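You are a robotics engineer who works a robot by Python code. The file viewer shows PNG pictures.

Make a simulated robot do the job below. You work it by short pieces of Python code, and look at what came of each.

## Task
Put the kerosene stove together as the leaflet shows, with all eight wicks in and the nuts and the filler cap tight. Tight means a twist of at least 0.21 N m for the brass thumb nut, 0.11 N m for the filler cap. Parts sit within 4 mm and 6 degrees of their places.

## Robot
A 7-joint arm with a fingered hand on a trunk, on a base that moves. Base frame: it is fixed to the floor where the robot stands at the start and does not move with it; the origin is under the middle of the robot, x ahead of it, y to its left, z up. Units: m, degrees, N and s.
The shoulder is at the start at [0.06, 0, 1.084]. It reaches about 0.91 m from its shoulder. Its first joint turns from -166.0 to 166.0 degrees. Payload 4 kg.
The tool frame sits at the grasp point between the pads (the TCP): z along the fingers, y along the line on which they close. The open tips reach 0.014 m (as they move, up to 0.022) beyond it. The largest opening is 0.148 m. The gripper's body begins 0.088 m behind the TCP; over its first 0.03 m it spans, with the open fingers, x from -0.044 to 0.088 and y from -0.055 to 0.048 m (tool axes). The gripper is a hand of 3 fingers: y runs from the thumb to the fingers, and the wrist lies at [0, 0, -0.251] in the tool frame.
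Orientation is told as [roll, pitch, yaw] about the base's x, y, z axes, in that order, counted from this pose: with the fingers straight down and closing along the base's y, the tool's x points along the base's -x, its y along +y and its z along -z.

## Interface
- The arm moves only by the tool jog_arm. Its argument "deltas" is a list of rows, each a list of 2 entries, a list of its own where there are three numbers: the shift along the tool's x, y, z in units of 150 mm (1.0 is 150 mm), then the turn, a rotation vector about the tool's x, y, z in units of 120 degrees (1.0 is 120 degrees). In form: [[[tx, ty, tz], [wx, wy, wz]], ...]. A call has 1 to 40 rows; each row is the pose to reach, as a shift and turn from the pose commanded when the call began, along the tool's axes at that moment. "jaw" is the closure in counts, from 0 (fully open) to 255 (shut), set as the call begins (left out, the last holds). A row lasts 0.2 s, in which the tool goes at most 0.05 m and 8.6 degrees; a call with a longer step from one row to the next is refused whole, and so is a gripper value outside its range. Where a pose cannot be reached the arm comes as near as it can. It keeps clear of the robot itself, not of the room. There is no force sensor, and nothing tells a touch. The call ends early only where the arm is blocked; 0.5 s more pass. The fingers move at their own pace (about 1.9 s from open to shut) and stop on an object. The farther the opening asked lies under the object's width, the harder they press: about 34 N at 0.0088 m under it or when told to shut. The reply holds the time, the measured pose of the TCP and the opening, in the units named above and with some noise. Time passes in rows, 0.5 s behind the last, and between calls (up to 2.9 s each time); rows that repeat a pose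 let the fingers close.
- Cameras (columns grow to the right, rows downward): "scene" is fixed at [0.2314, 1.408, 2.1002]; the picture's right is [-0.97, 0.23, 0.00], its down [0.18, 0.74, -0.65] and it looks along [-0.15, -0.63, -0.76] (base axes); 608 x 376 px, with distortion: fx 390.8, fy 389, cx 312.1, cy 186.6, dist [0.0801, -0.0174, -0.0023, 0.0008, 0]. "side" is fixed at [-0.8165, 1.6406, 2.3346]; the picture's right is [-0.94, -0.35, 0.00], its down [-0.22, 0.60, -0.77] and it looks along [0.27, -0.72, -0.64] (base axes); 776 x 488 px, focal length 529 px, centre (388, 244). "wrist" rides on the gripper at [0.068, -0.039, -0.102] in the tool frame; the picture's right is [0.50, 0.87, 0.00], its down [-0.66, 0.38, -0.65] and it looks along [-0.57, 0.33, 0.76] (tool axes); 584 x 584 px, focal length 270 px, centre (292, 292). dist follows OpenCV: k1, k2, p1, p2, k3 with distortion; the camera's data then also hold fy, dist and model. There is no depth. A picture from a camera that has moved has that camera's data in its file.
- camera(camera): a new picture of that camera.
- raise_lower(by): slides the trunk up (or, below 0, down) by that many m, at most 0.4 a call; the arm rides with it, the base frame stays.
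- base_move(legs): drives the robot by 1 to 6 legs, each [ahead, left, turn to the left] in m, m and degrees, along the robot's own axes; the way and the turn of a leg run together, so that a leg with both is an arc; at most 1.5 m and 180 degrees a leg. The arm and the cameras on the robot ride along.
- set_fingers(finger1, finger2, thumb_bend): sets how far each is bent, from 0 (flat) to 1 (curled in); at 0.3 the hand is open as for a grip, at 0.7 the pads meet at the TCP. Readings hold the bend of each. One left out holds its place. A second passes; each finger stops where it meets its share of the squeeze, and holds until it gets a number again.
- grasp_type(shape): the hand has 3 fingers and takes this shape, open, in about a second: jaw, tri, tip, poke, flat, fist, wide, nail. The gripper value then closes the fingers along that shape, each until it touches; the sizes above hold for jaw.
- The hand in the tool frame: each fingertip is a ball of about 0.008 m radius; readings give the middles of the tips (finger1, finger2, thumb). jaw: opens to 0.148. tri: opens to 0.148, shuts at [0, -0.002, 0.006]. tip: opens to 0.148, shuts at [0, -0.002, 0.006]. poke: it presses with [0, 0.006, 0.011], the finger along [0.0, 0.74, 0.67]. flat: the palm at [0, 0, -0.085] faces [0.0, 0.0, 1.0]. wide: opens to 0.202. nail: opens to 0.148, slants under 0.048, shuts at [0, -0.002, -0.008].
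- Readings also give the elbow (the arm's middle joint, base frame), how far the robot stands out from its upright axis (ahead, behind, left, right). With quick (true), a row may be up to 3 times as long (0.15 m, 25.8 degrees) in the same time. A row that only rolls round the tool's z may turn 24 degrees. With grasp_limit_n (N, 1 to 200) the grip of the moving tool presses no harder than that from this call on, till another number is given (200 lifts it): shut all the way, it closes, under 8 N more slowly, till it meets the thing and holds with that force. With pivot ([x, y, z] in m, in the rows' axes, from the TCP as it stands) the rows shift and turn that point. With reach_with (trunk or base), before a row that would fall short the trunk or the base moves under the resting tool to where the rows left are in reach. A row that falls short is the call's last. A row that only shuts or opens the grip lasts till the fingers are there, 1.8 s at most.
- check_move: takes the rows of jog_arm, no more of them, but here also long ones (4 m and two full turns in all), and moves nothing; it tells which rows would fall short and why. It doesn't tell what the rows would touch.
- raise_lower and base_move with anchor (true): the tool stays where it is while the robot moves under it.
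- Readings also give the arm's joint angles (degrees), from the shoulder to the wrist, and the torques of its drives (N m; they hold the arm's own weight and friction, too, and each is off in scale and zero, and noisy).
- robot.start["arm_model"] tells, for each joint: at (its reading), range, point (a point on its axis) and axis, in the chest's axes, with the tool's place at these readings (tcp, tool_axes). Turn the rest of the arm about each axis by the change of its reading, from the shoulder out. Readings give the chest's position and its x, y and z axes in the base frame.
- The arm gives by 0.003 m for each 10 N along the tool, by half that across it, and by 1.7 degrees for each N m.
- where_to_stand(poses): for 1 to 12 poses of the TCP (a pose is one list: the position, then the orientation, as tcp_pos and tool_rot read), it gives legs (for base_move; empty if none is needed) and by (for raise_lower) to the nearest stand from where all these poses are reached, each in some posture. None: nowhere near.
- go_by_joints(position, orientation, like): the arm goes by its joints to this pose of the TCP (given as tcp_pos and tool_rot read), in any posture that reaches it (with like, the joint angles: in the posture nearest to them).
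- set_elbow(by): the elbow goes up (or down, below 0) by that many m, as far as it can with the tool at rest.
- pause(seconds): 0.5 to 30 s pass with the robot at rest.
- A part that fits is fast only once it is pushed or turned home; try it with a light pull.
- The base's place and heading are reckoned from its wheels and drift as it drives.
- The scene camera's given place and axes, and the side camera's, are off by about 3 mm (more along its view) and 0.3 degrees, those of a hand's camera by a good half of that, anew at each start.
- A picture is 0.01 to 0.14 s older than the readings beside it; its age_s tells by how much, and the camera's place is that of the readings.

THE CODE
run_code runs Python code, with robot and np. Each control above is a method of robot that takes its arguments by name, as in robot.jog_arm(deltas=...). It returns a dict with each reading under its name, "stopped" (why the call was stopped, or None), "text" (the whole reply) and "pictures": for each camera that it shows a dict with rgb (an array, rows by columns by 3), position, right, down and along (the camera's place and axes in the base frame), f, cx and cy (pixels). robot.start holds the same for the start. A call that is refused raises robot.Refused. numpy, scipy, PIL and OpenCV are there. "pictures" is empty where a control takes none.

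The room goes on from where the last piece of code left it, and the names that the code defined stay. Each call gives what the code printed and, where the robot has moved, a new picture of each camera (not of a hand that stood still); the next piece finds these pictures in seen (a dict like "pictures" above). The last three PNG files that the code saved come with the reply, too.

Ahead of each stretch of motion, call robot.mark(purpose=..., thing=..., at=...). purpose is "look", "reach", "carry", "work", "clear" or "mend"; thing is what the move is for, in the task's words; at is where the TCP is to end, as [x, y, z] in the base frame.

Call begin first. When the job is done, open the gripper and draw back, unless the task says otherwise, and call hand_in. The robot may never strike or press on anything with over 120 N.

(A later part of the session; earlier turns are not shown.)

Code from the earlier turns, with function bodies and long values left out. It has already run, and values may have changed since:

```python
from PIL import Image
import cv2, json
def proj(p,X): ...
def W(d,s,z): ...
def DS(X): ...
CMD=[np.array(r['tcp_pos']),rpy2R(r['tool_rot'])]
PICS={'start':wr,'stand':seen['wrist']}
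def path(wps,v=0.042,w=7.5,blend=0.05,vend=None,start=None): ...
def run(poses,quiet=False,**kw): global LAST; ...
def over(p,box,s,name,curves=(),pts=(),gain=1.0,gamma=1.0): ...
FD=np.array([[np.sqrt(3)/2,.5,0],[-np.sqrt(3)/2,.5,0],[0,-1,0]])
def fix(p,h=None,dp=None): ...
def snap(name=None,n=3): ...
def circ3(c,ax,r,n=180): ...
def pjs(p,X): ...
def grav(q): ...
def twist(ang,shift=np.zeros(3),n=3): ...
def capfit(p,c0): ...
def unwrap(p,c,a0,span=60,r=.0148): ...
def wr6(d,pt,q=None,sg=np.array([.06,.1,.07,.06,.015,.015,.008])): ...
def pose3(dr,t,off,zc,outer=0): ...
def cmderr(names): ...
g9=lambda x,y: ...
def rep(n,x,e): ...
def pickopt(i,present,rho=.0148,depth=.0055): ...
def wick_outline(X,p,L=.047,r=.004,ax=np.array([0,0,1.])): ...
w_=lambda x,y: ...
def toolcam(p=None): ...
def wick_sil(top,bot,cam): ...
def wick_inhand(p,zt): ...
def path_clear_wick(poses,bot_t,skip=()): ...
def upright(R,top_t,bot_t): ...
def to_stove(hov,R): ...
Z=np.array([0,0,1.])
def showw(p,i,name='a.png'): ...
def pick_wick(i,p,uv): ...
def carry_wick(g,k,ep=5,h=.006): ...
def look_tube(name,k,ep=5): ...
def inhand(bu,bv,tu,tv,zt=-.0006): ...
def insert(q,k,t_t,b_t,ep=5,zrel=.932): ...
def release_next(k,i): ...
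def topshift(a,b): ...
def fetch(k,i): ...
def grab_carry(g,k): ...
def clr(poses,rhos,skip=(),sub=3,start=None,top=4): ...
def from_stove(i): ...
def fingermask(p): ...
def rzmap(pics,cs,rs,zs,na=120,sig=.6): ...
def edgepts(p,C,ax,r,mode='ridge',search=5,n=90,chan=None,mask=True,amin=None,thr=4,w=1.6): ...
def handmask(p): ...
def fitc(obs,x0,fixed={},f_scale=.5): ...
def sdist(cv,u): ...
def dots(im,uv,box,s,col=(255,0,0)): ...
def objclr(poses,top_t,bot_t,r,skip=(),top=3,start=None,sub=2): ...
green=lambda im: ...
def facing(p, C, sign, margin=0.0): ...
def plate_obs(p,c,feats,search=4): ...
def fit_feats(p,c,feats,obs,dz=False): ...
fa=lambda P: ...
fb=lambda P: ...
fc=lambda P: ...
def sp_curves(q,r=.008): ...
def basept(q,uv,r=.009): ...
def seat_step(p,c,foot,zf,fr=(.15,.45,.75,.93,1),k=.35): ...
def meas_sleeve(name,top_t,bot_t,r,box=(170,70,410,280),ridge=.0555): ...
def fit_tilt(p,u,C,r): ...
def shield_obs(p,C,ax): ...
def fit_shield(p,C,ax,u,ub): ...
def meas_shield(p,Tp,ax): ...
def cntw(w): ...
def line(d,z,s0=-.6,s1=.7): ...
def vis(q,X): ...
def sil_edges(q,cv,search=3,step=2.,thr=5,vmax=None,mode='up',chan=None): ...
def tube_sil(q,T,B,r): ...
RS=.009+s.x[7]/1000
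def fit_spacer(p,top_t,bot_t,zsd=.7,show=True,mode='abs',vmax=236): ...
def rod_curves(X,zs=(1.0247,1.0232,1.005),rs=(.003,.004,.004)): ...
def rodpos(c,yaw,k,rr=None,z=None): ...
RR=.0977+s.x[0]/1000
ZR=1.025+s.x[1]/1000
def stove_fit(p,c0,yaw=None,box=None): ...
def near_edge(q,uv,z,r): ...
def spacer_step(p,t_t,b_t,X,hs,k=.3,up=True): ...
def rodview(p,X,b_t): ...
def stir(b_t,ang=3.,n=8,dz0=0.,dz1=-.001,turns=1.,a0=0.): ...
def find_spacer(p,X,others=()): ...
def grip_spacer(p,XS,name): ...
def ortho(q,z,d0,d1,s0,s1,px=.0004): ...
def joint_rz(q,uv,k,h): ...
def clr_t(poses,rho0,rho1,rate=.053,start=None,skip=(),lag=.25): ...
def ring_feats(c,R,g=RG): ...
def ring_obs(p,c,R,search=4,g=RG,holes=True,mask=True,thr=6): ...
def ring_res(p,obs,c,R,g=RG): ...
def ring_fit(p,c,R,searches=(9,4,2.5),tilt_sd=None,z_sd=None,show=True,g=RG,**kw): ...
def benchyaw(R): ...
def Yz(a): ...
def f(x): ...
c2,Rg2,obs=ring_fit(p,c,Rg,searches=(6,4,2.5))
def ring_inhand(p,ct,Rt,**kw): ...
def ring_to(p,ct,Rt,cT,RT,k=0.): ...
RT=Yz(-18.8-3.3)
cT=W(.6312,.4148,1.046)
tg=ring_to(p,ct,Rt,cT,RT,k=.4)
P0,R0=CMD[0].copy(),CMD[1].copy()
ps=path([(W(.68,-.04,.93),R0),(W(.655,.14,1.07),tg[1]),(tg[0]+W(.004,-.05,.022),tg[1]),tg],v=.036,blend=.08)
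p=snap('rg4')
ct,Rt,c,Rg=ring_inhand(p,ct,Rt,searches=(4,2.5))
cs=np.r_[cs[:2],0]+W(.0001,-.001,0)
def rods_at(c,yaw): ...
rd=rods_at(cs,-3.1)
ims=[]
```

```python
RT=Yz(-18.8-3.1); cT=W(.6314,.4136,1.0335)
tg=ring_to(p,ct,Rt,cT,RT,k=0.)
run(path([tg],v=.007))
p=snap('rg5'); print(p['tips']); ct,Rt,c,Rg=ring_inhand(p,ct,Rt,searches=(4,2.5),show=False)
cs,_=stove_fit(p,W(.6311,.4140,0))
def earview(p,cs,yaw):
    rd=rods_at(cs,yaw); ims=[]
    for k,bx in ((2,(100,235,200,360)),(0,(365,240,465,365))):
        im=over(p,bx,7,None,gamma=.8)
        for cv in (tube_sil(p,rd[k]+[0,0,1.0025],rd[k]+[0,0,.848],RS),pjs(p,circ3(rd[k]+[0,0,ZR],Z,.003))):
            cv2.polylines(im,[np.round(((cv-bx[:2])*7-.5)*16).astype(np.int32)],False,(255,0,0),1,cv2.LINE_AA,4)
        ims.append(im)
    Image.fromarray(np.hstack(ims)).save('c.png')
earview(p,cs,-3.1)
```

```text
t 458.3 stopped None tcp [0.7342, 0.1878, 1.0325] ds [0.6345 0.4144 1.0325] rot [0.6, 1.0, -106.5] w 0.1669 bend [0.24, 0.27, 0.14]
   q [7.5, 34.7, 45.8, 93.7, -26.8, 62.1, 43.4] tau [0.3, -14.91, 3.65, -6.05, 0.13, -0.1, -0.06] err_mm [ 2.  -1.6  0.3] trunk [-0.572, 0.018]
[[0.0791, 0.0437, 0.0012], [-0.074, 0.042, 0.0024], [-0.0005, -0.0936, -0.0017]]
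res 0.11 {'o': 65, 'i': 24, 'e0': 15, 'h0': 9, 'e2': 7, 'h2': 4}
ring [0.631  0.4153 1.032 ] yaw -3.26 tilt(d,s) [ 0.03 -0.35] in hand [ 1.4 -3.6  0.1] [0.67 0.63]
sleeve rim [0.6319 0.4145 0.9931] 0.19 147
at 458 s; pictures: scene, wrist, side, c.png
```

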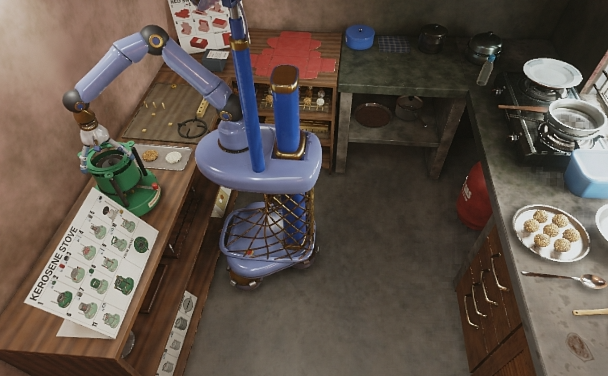

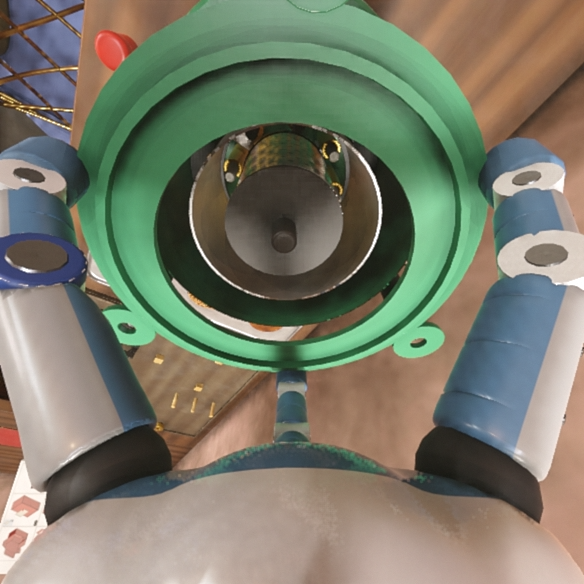

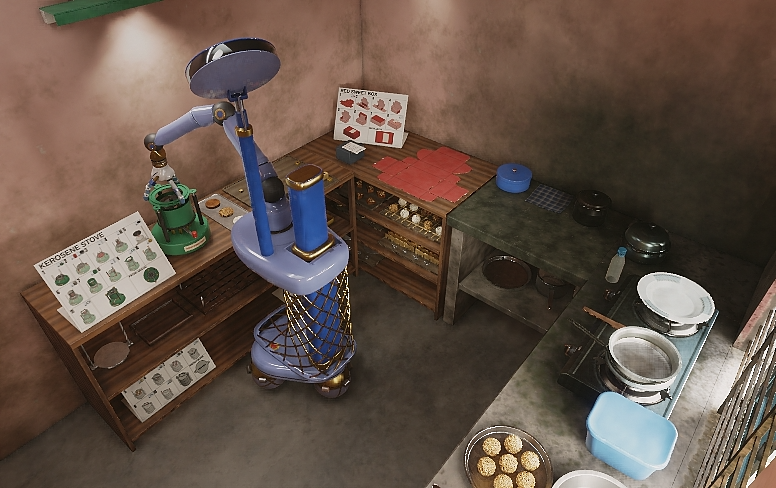

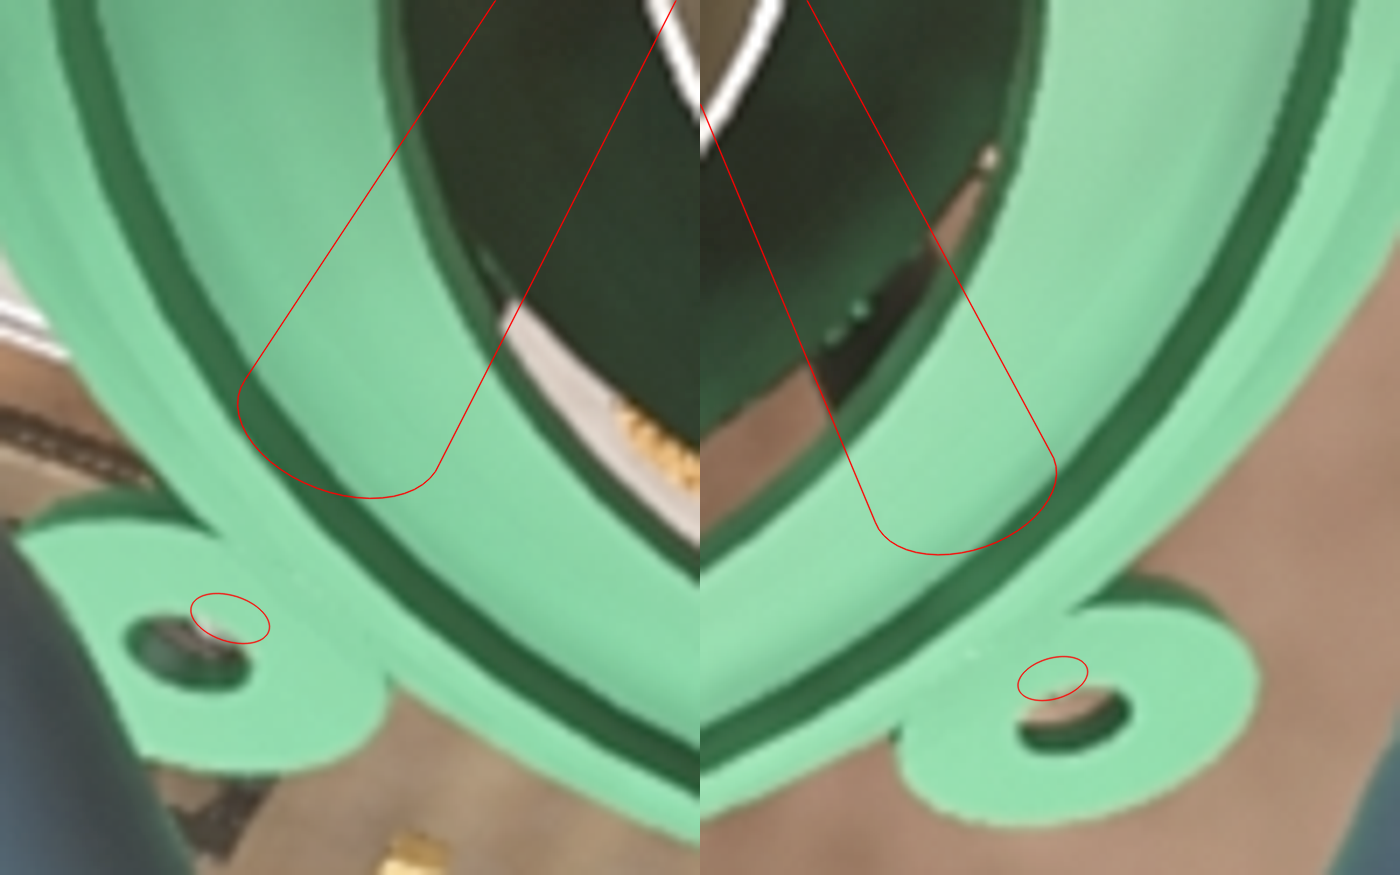

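```python
tg=ring_to(p,ct,Rt,W(.6319,.4141,1.023),RT,k=0.)
P0=CMD[0].copy()
run([(np.r_[tg[0][:2],P0[2]-.0012],tg[1]),(np.r_[tg[0][:2],P0[2]-.0045],tg[1]),tg])
p=snap('rg6'); print(p['tips']); ct,Rt,c,Rg=ring_inhand(p,ct,Rt,searches=(4,2.5),show=False,holes=False)
cs,_=stove_fit(p,W(.6311,.4140,0)); earview(p,cs,-3.1)
```

```text
t 459.4 stopped None tcp [0.7337, 0.1872, 1.0218] ds [0.6342 0.4137 1.0218] rot [0.7, 0.5, -105.9] w 0.1666 bend [0.24, 0.27, 0.14]
   q [6.8, 35.4, 45.1, 94.4, -27.7, 61.1, 43.6] tau [-0.82, -14.7, 3.8, -5.97, 0.19, 0.04, -0.03] err_mm [ 1.  -0.8 -1.5] trunk [-0.572, 0.018]
[[0.0786, 0.0445, 0.0014], [-0.0738, 0.0435, 0.0035], [-0.0005, -0.0936, -0.0017]]
res 0.11 {'o': 66, 'i': 25, 'e0': 16, 'e2': 7}
ring [0.631  0.4141 1.0214] yaw -2.91 tilt(d,s) [ 0.35 -0.82] in hand [ 1.3 -3.5  0.9] [-0.29  1.  ]
sleeve rim [0.6318 0.4144 0.9931] 0.31 146
at 459 s; pictures: scene, wrist, side, c.png
```

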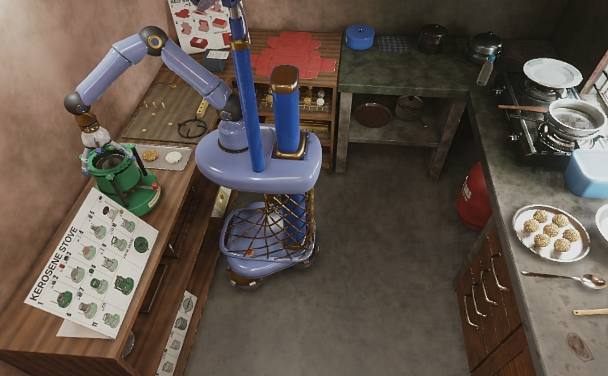

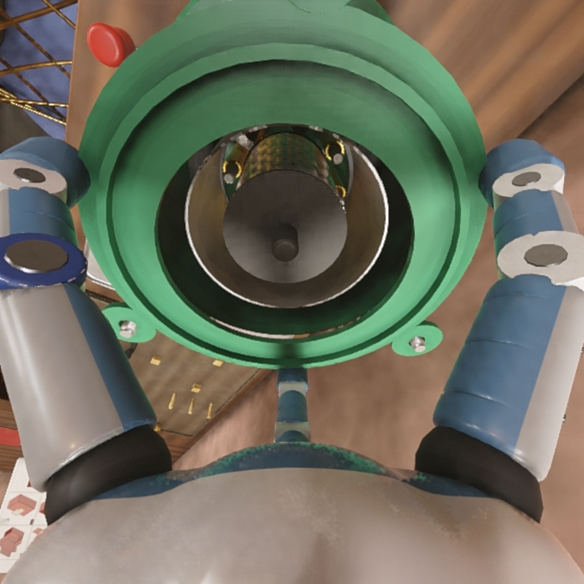

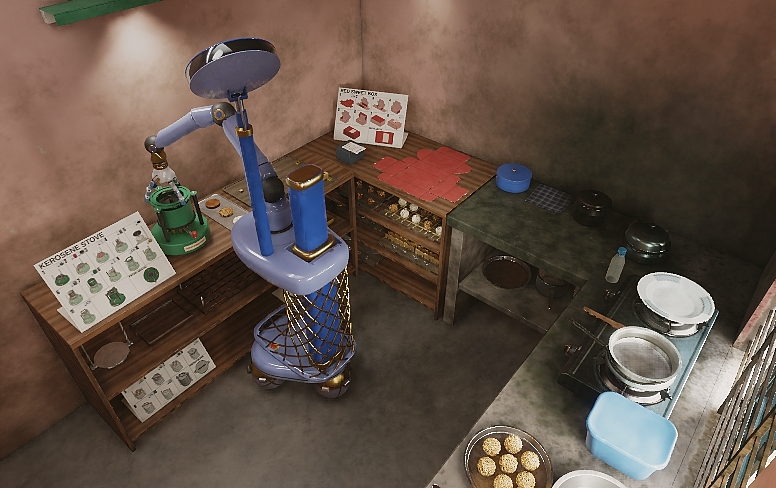

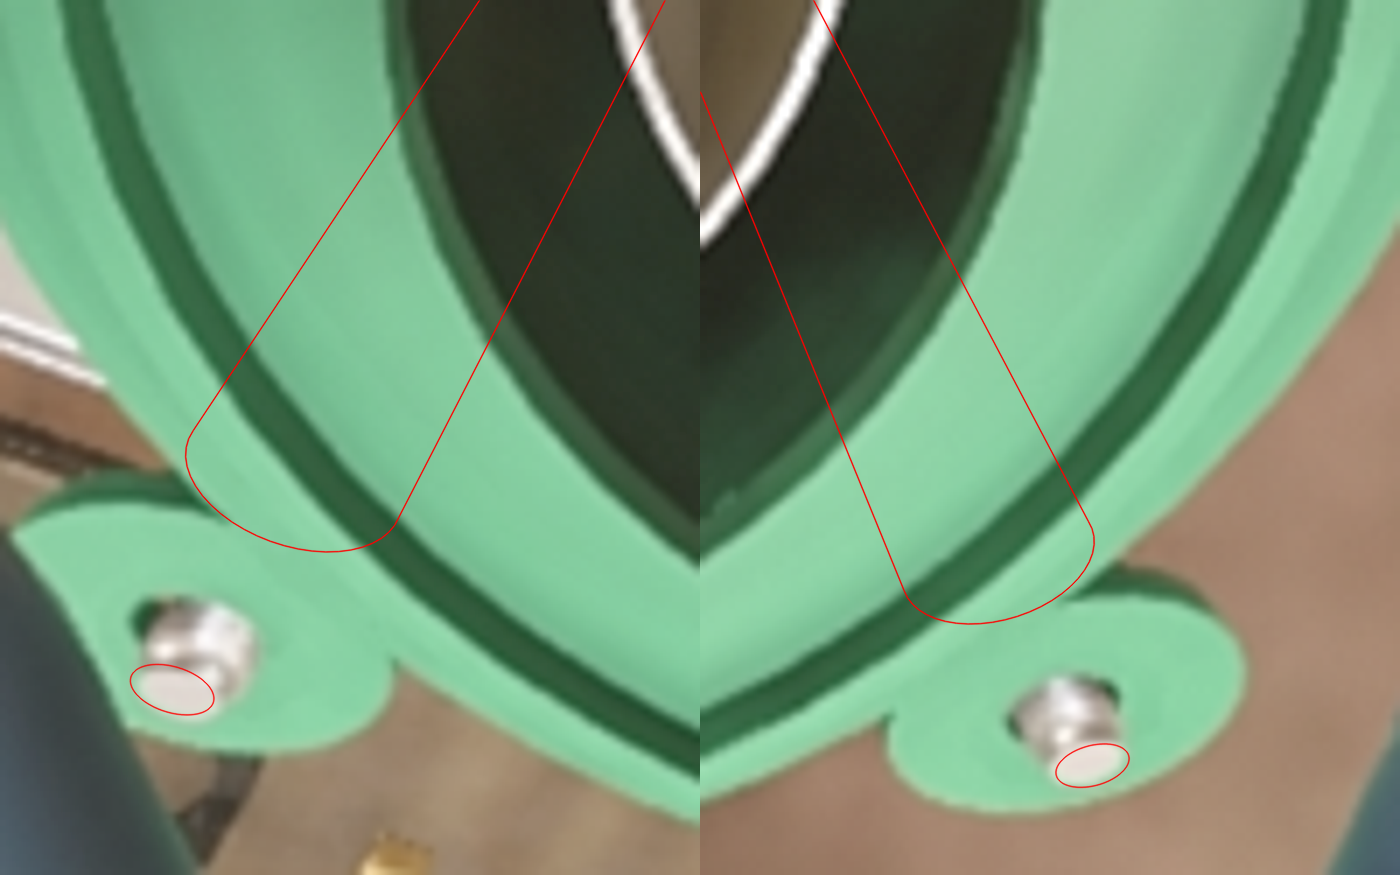

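```python
tg=ring_to(p,ct,Rt,W(.6317,.4143,1.0065),Yz(-18.8-3.05),k=0.)
run(path([tg],v=.006))
p=snap('rg7'); print(p['tips']); ct,Rt,c,Rg=ring_inhand(p,ct,Rt,searches=(4,2.5),show=False,holes=False)
cs,_=stove_fit(p,W(.6311,.4140,0)); earview(p,cs,-3.1)
```

```text
t 460.7 stopped None tcp [0.7338, 0.1861, 1.0108] ds [0.6347 0.4126 1.0108] rot [0.8, 0.2, -106.3] w 0.1665 bend [0.24, 0.28, 0.14]
   q [5.9, 36.3, 44.0, 94.9, -28.7, 59.7, 44.4] tau [-0.78, -11.16, 2.79, -3.2, 0.32, -0.43, 0.18] err_mm [ 0.4 -1.8  2.4] trunk [-0.572, 0.018]
[[0.0786, 0.0428, 0.0013], [-0.0738, 0.0435, 0.0035], [-0.0005, -0.0936, -0.0017]]
res 0.12 {'o': 63, 'i': 25, 'e0': 13, 'e2': 7}
ring [0.6316 0.4139 1.0091] yaw -3.33 tilt(d,s) [0.84 1.52] in hand [ 1.7 -3.7  2.1] [1.7  1.81]
sleeve rim [0.6318 0.4136 0.9931] 0.08 148
at 461 s; pictures: scene, wrist, side, c.png
```

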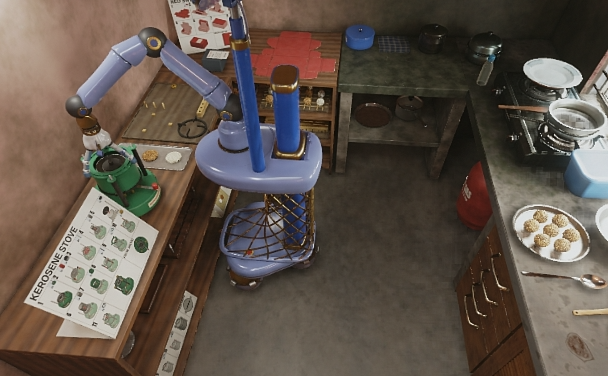

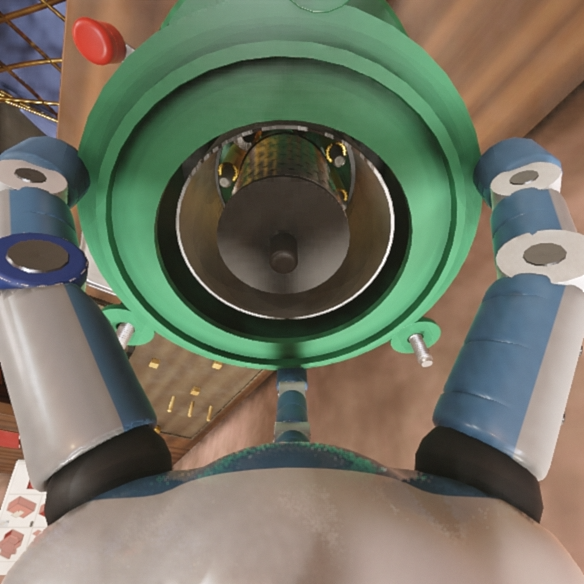

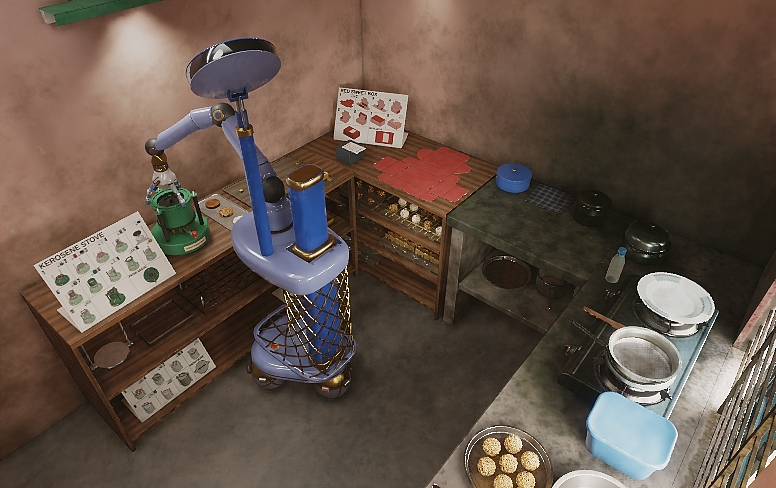

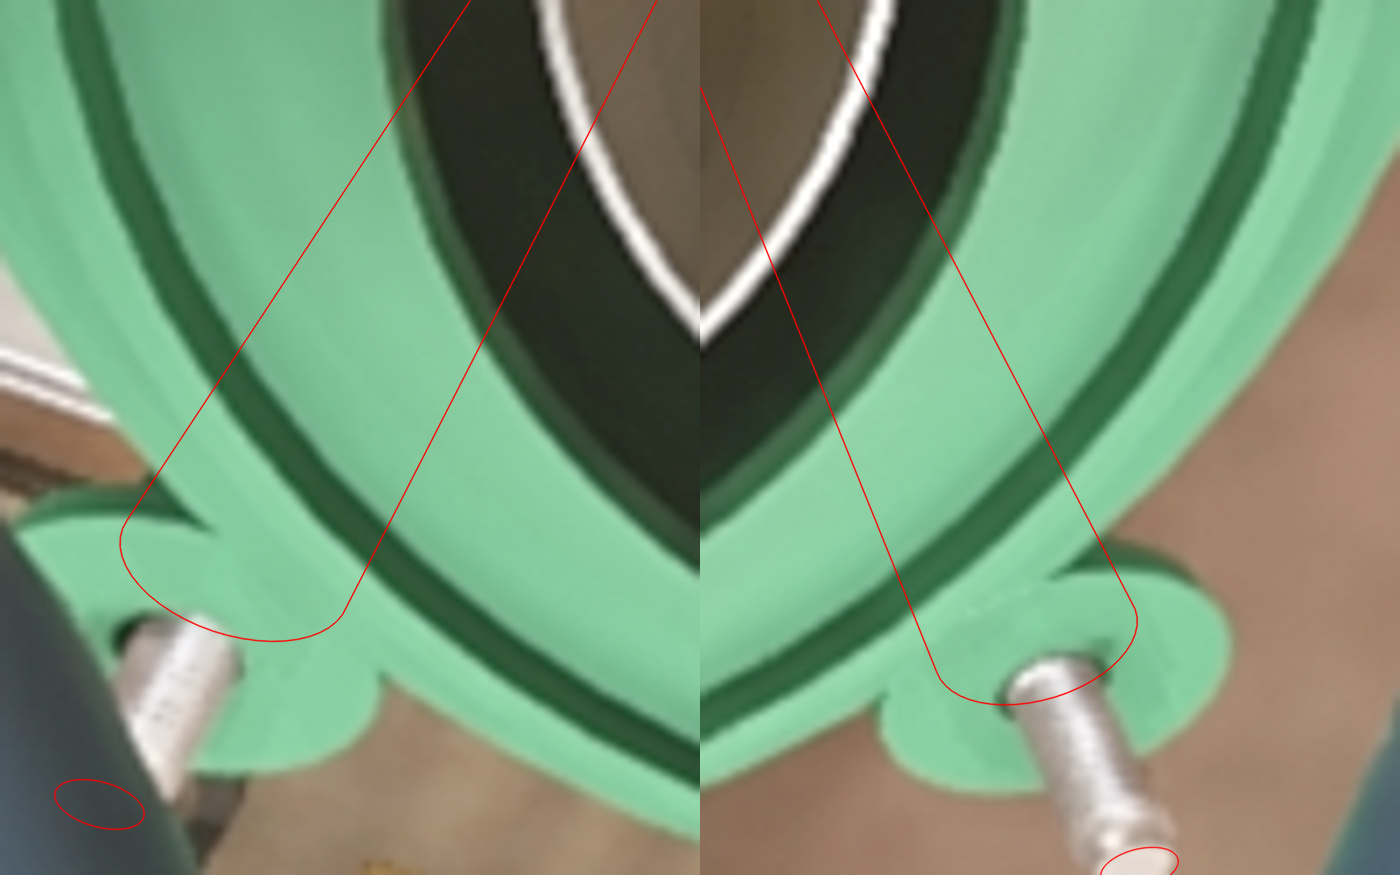

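```python
robot.mark(purpose='mend',thing='top ring',at=[float(v) for v in CMD[0]])
P0,R0=CMD[0].copy(),CMD[1].copy()
u=W(np.cos(np.radians(20)),np.sin(np.radians(20)),0)
run([(P0+u*.0007+[0,0,.001],Yz(.2)@R0),(P0+u*.0014+[0,0,.0012],Yz(.4)@R0)])
p=snap('rg8'); print(p['tips']); ct,Rt,c,Rg=ring_inhand(p,ct,Rt,searches=(4,2.5),show=False,holes=False)
def earz(c,Rg): print('ear z',[round(float((c+Rg@np.array([np.cos(a),np.sin(a),0])*RR)[2]),4) for a in np.radians([0,120,240])])
earz(c,Rg); cs,_=stove_fit(p,W(.6311,.4140,0)); earview(p,cs,-3.1)
```

```text
t 461.6 stopped None tcp [0.7367, 0.1868, 1.0105] ds [0.6372 0.4142 1.0105] rot [1.2, 0.2, -105.8] w 0.1672 bend [0.25, 0.28, 0.14]
   q [5.9, 36.3, 44.0, 94.9, -29.0, 59.4, 44.2] tau [-0.12, -13.3, 3.44, -4.81, 0.07, -0.72, 0.2] err_mm [ 1.9 -1.2  0.9] trunk [-0.572, 0.018]
[[0.0786, 0.0428, 0.0013], [-0.0737, 0.042, 0.004], [-0.0005, -0.0936, -0.0017]]
res 0.12 {'o': 63, 'i': 25, 'e0': 13, 'e2': 6}
ring [0.6323 0.415  1.0084] yaw -3.03 tilt(d,s) [0.52 1.07] in hand [ 1.5 -4.4  2.3] [1.29 1.82]
ear z [1.0076, 1.0072, 1.0104]
sleeve rim [0.6319 0.4146 0.9931] 0.14 152
at 462 s; pictures: scene, wrist, side, c.png
```

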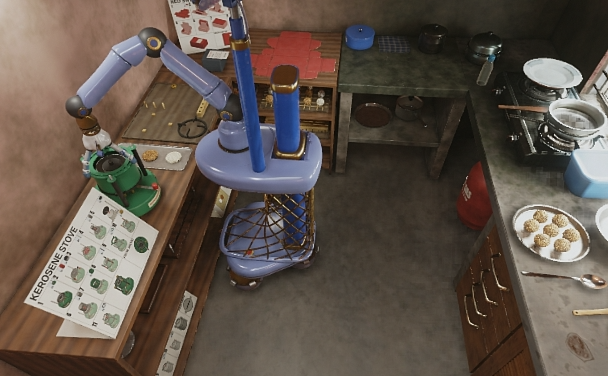

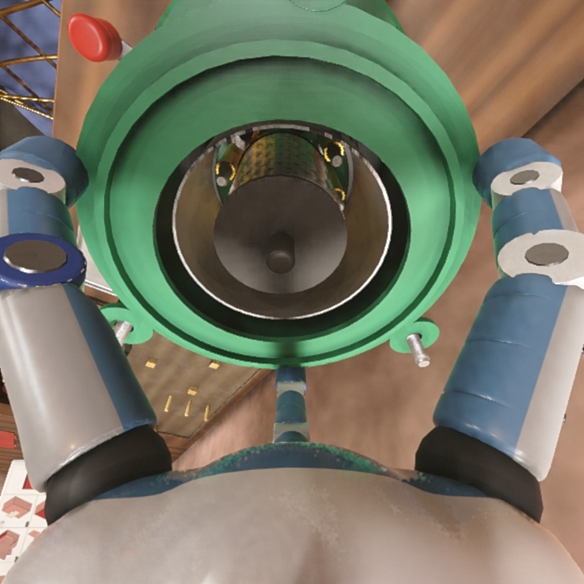

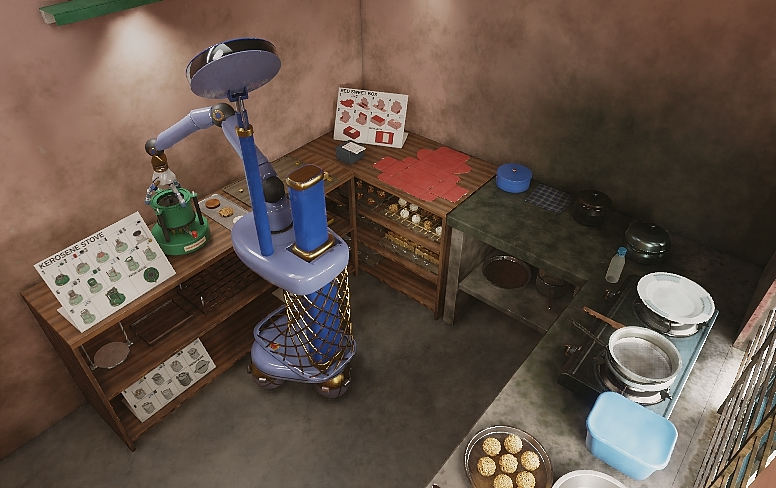

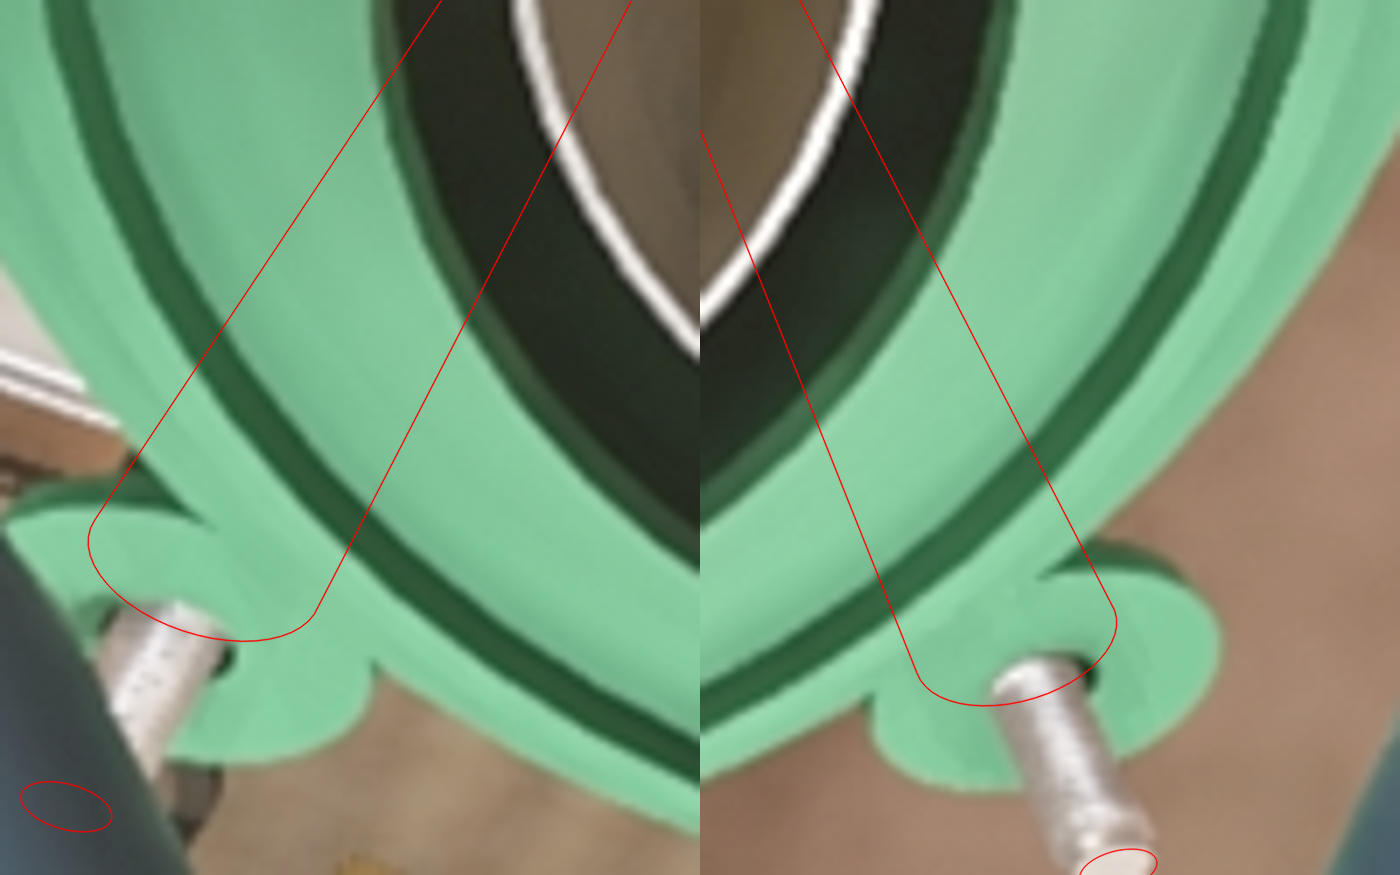

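```python
robot.mark(purpose='carry',thing='top ring',at=[float(v) for v in CMD[0]])
tg=ring_to(p,ct,Rt,W(.6317,.4145,1.0078),Yz(-18.8-3.05),k=0.)
run(path([tg],v=.002))
p=snap('rg9'); print(p['tips']); ct,Rt,c,Rg=ring_inhand(p,ct,Rt,searches=(4,2.5),show=False,holes=False)
earz(c,Rg); cs,_=stove_fit(p,W(.6311,.4140,0)); earview(p,cs,-3.1)
```

```text
t 462.5 stopped None tcp [0.7363, 0.1864, 1.01] ds [0.6369 0.4137 1.01  ] rot [1.9, 1.2, -105.8] w 0.1625 bend [0.25, 0.28, 0.14]
   q [6.9, 35.8, 44.4, 96.0, -28.6, 57.8, 43.8] tau [-1.18, -13.34, 3.28, -4.83, 0.16, -0.29, 0.17] err_mm [ 2.2 -1.2  1.1] trunk [-0.572, 0.018]
[[0.0786, 0.0428, 0.0013], [-0.0737, 0.042, 0.004], [-0.0005, -0.0936, -0.0017]]
res 0.1 {'o': 64, 'i': 25, 'e0': 13, 'e2': 6}
ring [0.6328 0.4152 1.0073] yaw -3.0 tilt(d,s) [0.02 0.33] in hand [ 1.9 -4.1  2.5] [1.55 1.9 ]
ear z [1.0073, 1.0068, 1.0078]
sleeve rim [0.6322 0.4151 0.9931] 0.37 145
at 462 s; pictures: scene, wrist, side, c.png
```

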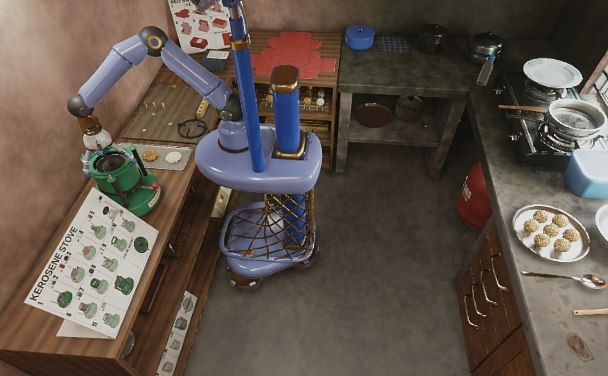

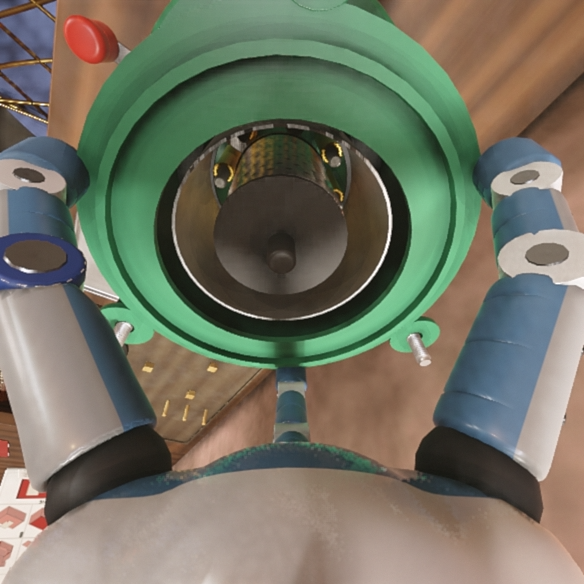

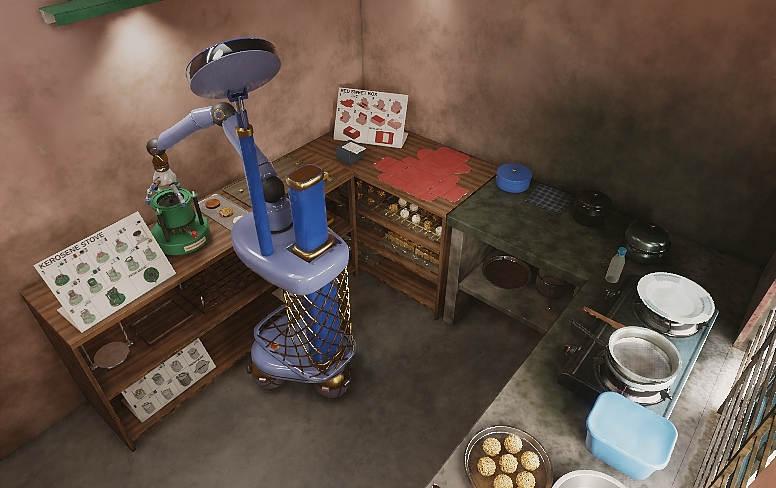

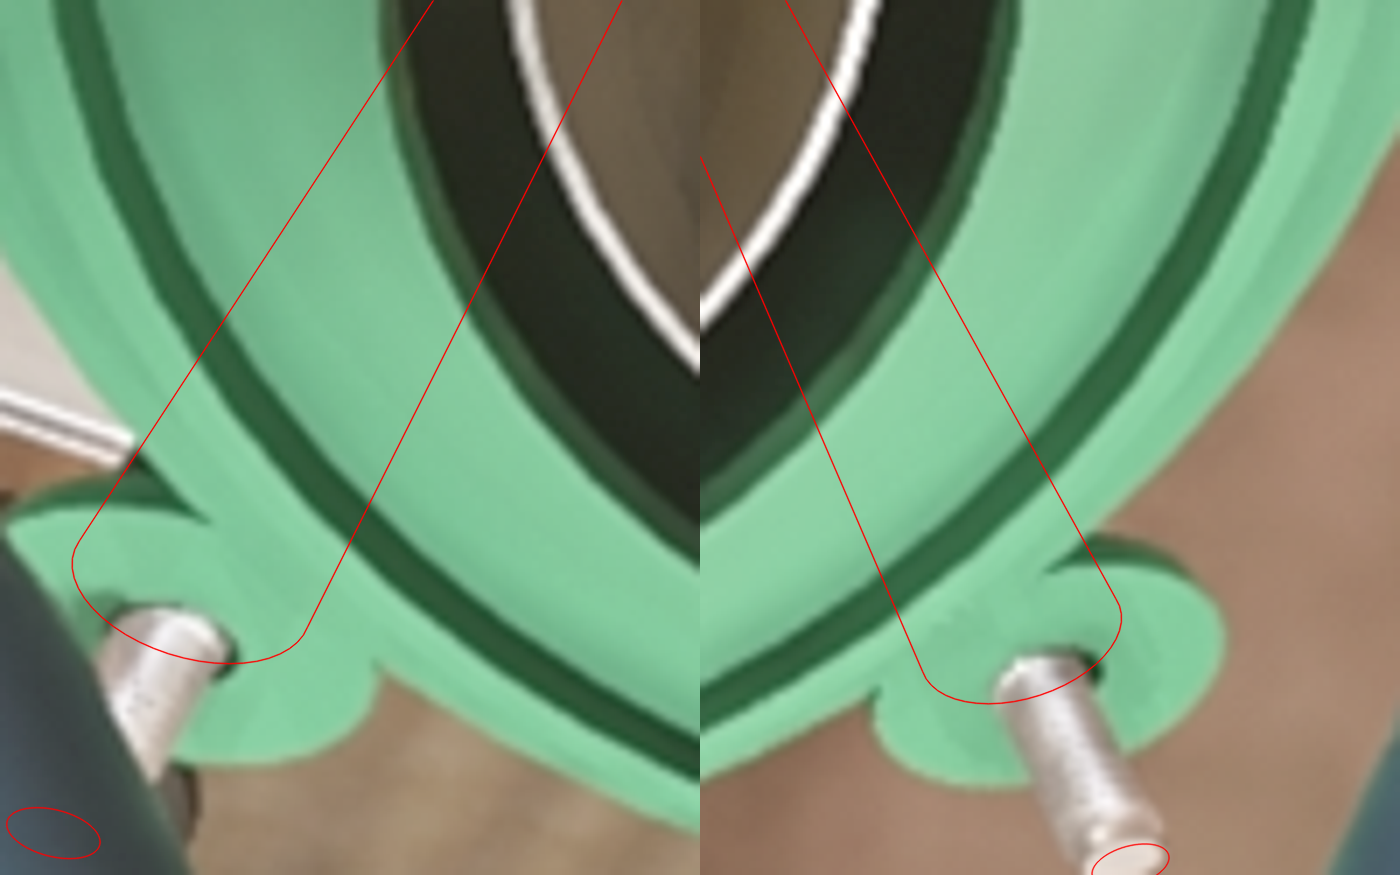

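```python
N0={'n1':W(.443,-.366,.799),'n2':W(.452,-.275,.799),'n3':W(.693,-.368,.799)}
for k,T in N0.items():
    L=[]
    for n in PICS:
        try:
            q=fix(PICS[n]); u=proj(q,T)[0]; d=np.linalg.norm(q['position']-T)
            if 25<u[0]<560 and 25<u[1]<420 and (T-q['position'])@q['along']>0 and d<.34 and not handmask(q)[int(u[1]),int(u[0])]: L.append((n,u.round().tolist(),round(d,3),DS(q['position']).round(3).tolist()))
        except Exception as e: pass
    print(k); [print('  ',x) for x in L]
```

```text
n1
   ('knob1', [208.0, 321.0], np.float64(0.303), [0.415, -0.137, 0.997])
   ('knob3', [188.0, 401.0], np.float64(0.256), [0.386, -0.138, 0.899])
   ('w8b', [245.0, 385.0], np.float64(0.334), [0.481, -0.078, 0.964])
   ('w6a', [116.0, 242.0], np.float64(0.279), [0.423, -0.176, 1.002])
   ('w3a', [214.0, 229.0], np.float64(0.236), [0.446, -0.243, 1.001])
   ('w5a', [247.0, 335.0], np.float64(0.259), [0.482, -0.17, 0.964])
   ('w2a', [219.0, 197.0], np.float64(0.183), [0.427, -0.289, 0.964])
   ('w1a', [253.0, 161.0], np.float64(0.171), [0.425, -0.32, 0.963])
n2
   ('knob2', [240.0, 320.0], np.float64(0.19), [0.387, -0.14, 0.916])
   ('knob3', [242.0, 342.0], np.float64(0.182), [0.386, -0.138, 0.899])
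   ('knob4', [241.0, 341.0], np.float64(0.182), [0.387, -0.138, 0.899])
   ('w7d', [220.0, 229.0], np.float64(0.303), [0.449, -0.118, 1.059])
   ('w8a', [252.0, 307.0], np.float64(0.284), [0.482, -0.078, 1.001])
   ('w8b', [248.0, 333.0], np.float64(0.259), [0.481, -0.078, 0.964])
   ('w6a', [201.0, 195.0], np.float64(0.228), [0.423, -0.176, 1.002])
   ('w3a', [275.0, 123.0], np.float64(0.204), [0.446, -0.243, 1.001])
   ('w3b', [270.0, 134.0], np.float64(0.168), [0.446, -0.243, 0.964])
   ('w4a', [241.0, 200.0], np.float64(0.18), [0.471, -0.204, 0.963])
   ('w2a', [348.0, 83.0], np.float64(0.167), [0.427, -0.289, 0.964])
   ('w1a', [412.0, 30.0], np.float64(0.172), [0.425, -0.32, 0.963])
   ('is1', [57.0, 163.0], np.float64(0.27), [0.526, -0.116, 1.005])
   ('gs1', [87.0, 73.0], np.float64(0.241), [0.569, -0.237, 1.007])
   ('gs2', [59.0, 74.0], np.float64(0.218), [0.568, -0.238, 0.98])
   ('gs3', [86.0, 75.0], np.float64(0.24), [0.568, -0.236, 1.005])
n3
   ('cap1', [327.0, 301.0], np.float64(0.209), [0.741, -0.483, 0.967])
   ('cap2', [348.0, 375.0], np.float64(0.168), [0.779, -0.429, 0.93])
   ('cap3', [335.0, 391.0], np.float64(0.156), [0.779, -0.429, 0.914])
   ('cap4', [336.0, 390.0], np.float64(0.155), [0.779, -0.429, 0.913])
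   ('cap5', [372.0, 327.0], np.float64(0.219), [0.771, -0.436, 0.992])
   ('w5a', [511.0, 338.0], np.float64(0.333), [0.482, -0.17, 0.964])
   ('os1', [235.0, 283.0], np.float64(0.271), [0.741, -0.199, 1.005])
   ('os2', [231.0, 306.0], np.float64(0.249), [0.739, -0.198, 0.974])
   ('gs1', [381.0, 276.0], np.float64(0.275), [0.569, -0.237, 1.007])
   ('gs2', [390.0, 294.0], np.float64(0.256), [0.568, -0.238, 0.98])
   ('gs3', [382.0, 277.0], np.float64(0.274), [0.568, -0.236, 1.005])
   ('s2a', [84.0, 128.0], np.float64(0.327), [0.66, -0.187, 1.069])
   ('s2b', [62.0, 134.0], np.float64(0.307), [0.66, -0.185, 1.043])
   ('s3a', [109.0, 178.0], np.float64(0.334), [0.617, -0.187, 1.069])
   ('s3b', [91.0, 190.0], np.float64(0.316), [0.615, -0.183, 1.043])
at 462 s; pictures: none, as the robot has not moved
```

```python
ims=[]
for n,k in (('w1a','n1'),('w3b','n2'),('knob3','n2'),('cap3','n3')):
    q=fix(PICS[n]); u=proj(q,N0[k])[0].astype(int); ims.append(over(q,(u[0]-55,u[1]-55,u[0]+55,u[1]+55),6,None))
Image.fromarray(np.vstack([np.hstack(ims[:2]),np.hstack(ims[2:])])).save('a.png')
Image.fromarray(np.vstack([ortho(fix(PICS[n]),z,.39,.52,-.42,-.22,.00015) for n,z in (('w2a',.798),)])).save('b.png')
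```

```text
at 462 s; pictures: a.png, b.png
```

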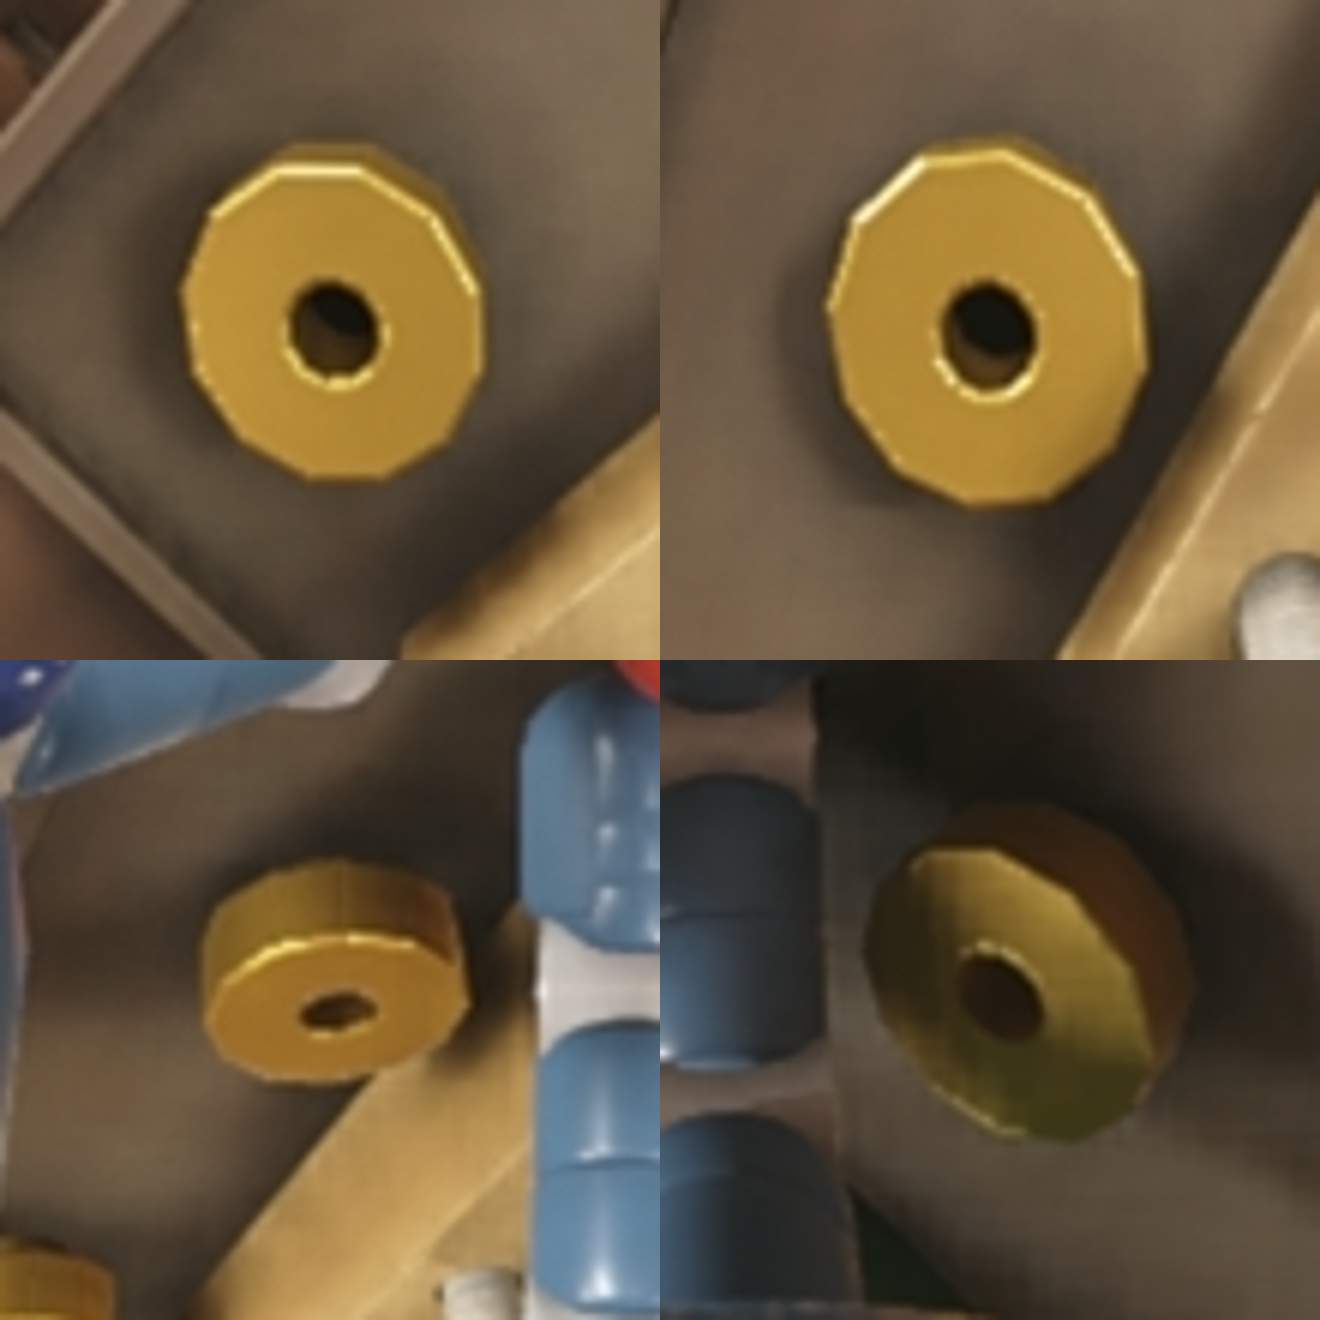

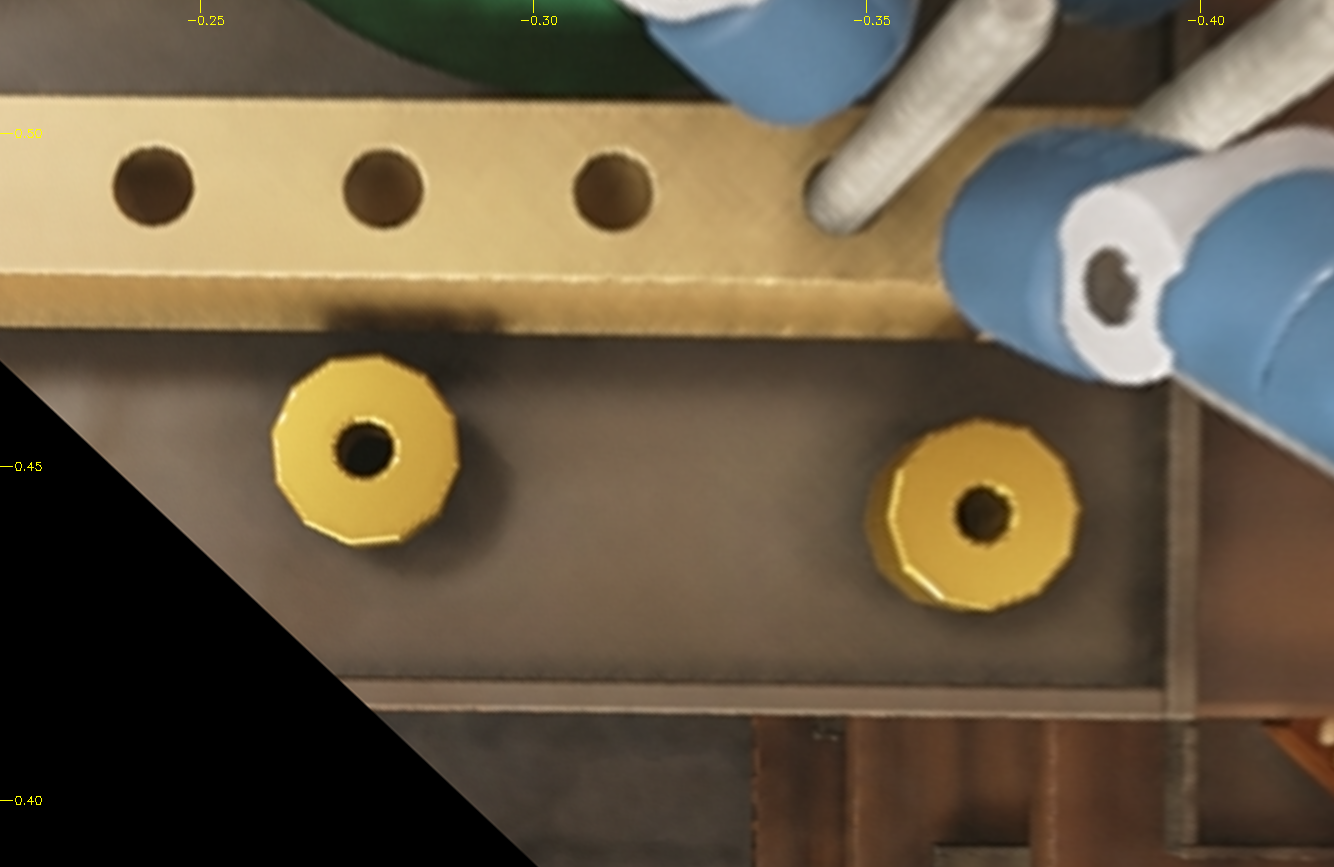

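```python
def gold(a): return (a[...,0]+a[...,1])/2-a[...,2]
def nut_poly(c,R,r,h,n=12):
    a=np.radians(np.arange(n+1)*360/n); top=c+(np.c_[np.cos(a),np.sin(a),0*a]*r)@R.T; return top,top-R[:,2]*h
def densify(P,k=10): return np.vstack([np.linspace(P[i],P[i+1],k,endpoint=False) for i in range(len(P)-1)]+[P[-1:]])
def nut_sil(p,c,R,r,h):
    t,b=nut_poly(c,R,r,h); uv=pjs(p,np.vstack([t[:-1],b[:-1]])); hull=cv2.convexHull(uv.astype(np.float32),clockwise=False,returnPoints=False)[:,0]
    P=uv[hull]; return densify(np.vstack([P,P[:1]]),12)
q=PICS['s3a']
for k,(a,b) in zip((2,0),[((146.5,262.5),(229.5,245.5)),((430,264),(364,233))]):
    A=joint_rz(q,a,k,.0105); B=joint_rz(q,b,k,.0085); t=np.array(q['tips'][k]); T=np.array([t@FD[k],t[2]])
    print(k,A.round(4),B.round(4),T.round(4),'dist',np.degrees(np.arctan2(*(T-B))).round(1),np.linalg.norm(T-B).round(4))
print(q['tips'])
Image.fromarray(np.vstack([ortho(fix(PICS[n]),.792,.40,.44,-.42,-.22,.00015) for n in ('w2a','w1a','gs1','w5a')])).save('b.png')
for n in ('w2a','w1a','gs1','w5a'): print(n,DS(fix(PICS[n])['position']))
```

```text
2 [ 0.0513 -0.0415] [ 0.0317 -0.0137] [0.0214 0.0062] dist -27.4 0.0224
0 [ 0.0501 -0.0413] [ 0.0373 -0.0091] [0.0203 0.0066] dist -47.3 0.0231
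[[0.0177, 0.0099, 0.0066], [-0.0186, 0.01, 0.0066], [0.0001, -0.0214, 0.0062]]
w2a [ 0.427  -0.2888  0.964 ]
w1a [ 0.4246 -0.3202  0.9626]
gs1 [ 0.5686 -0.2371  1.0065]
w5a [ 0.482  -0.1705  0.9637]
at 462 s; pictures: b.png
```

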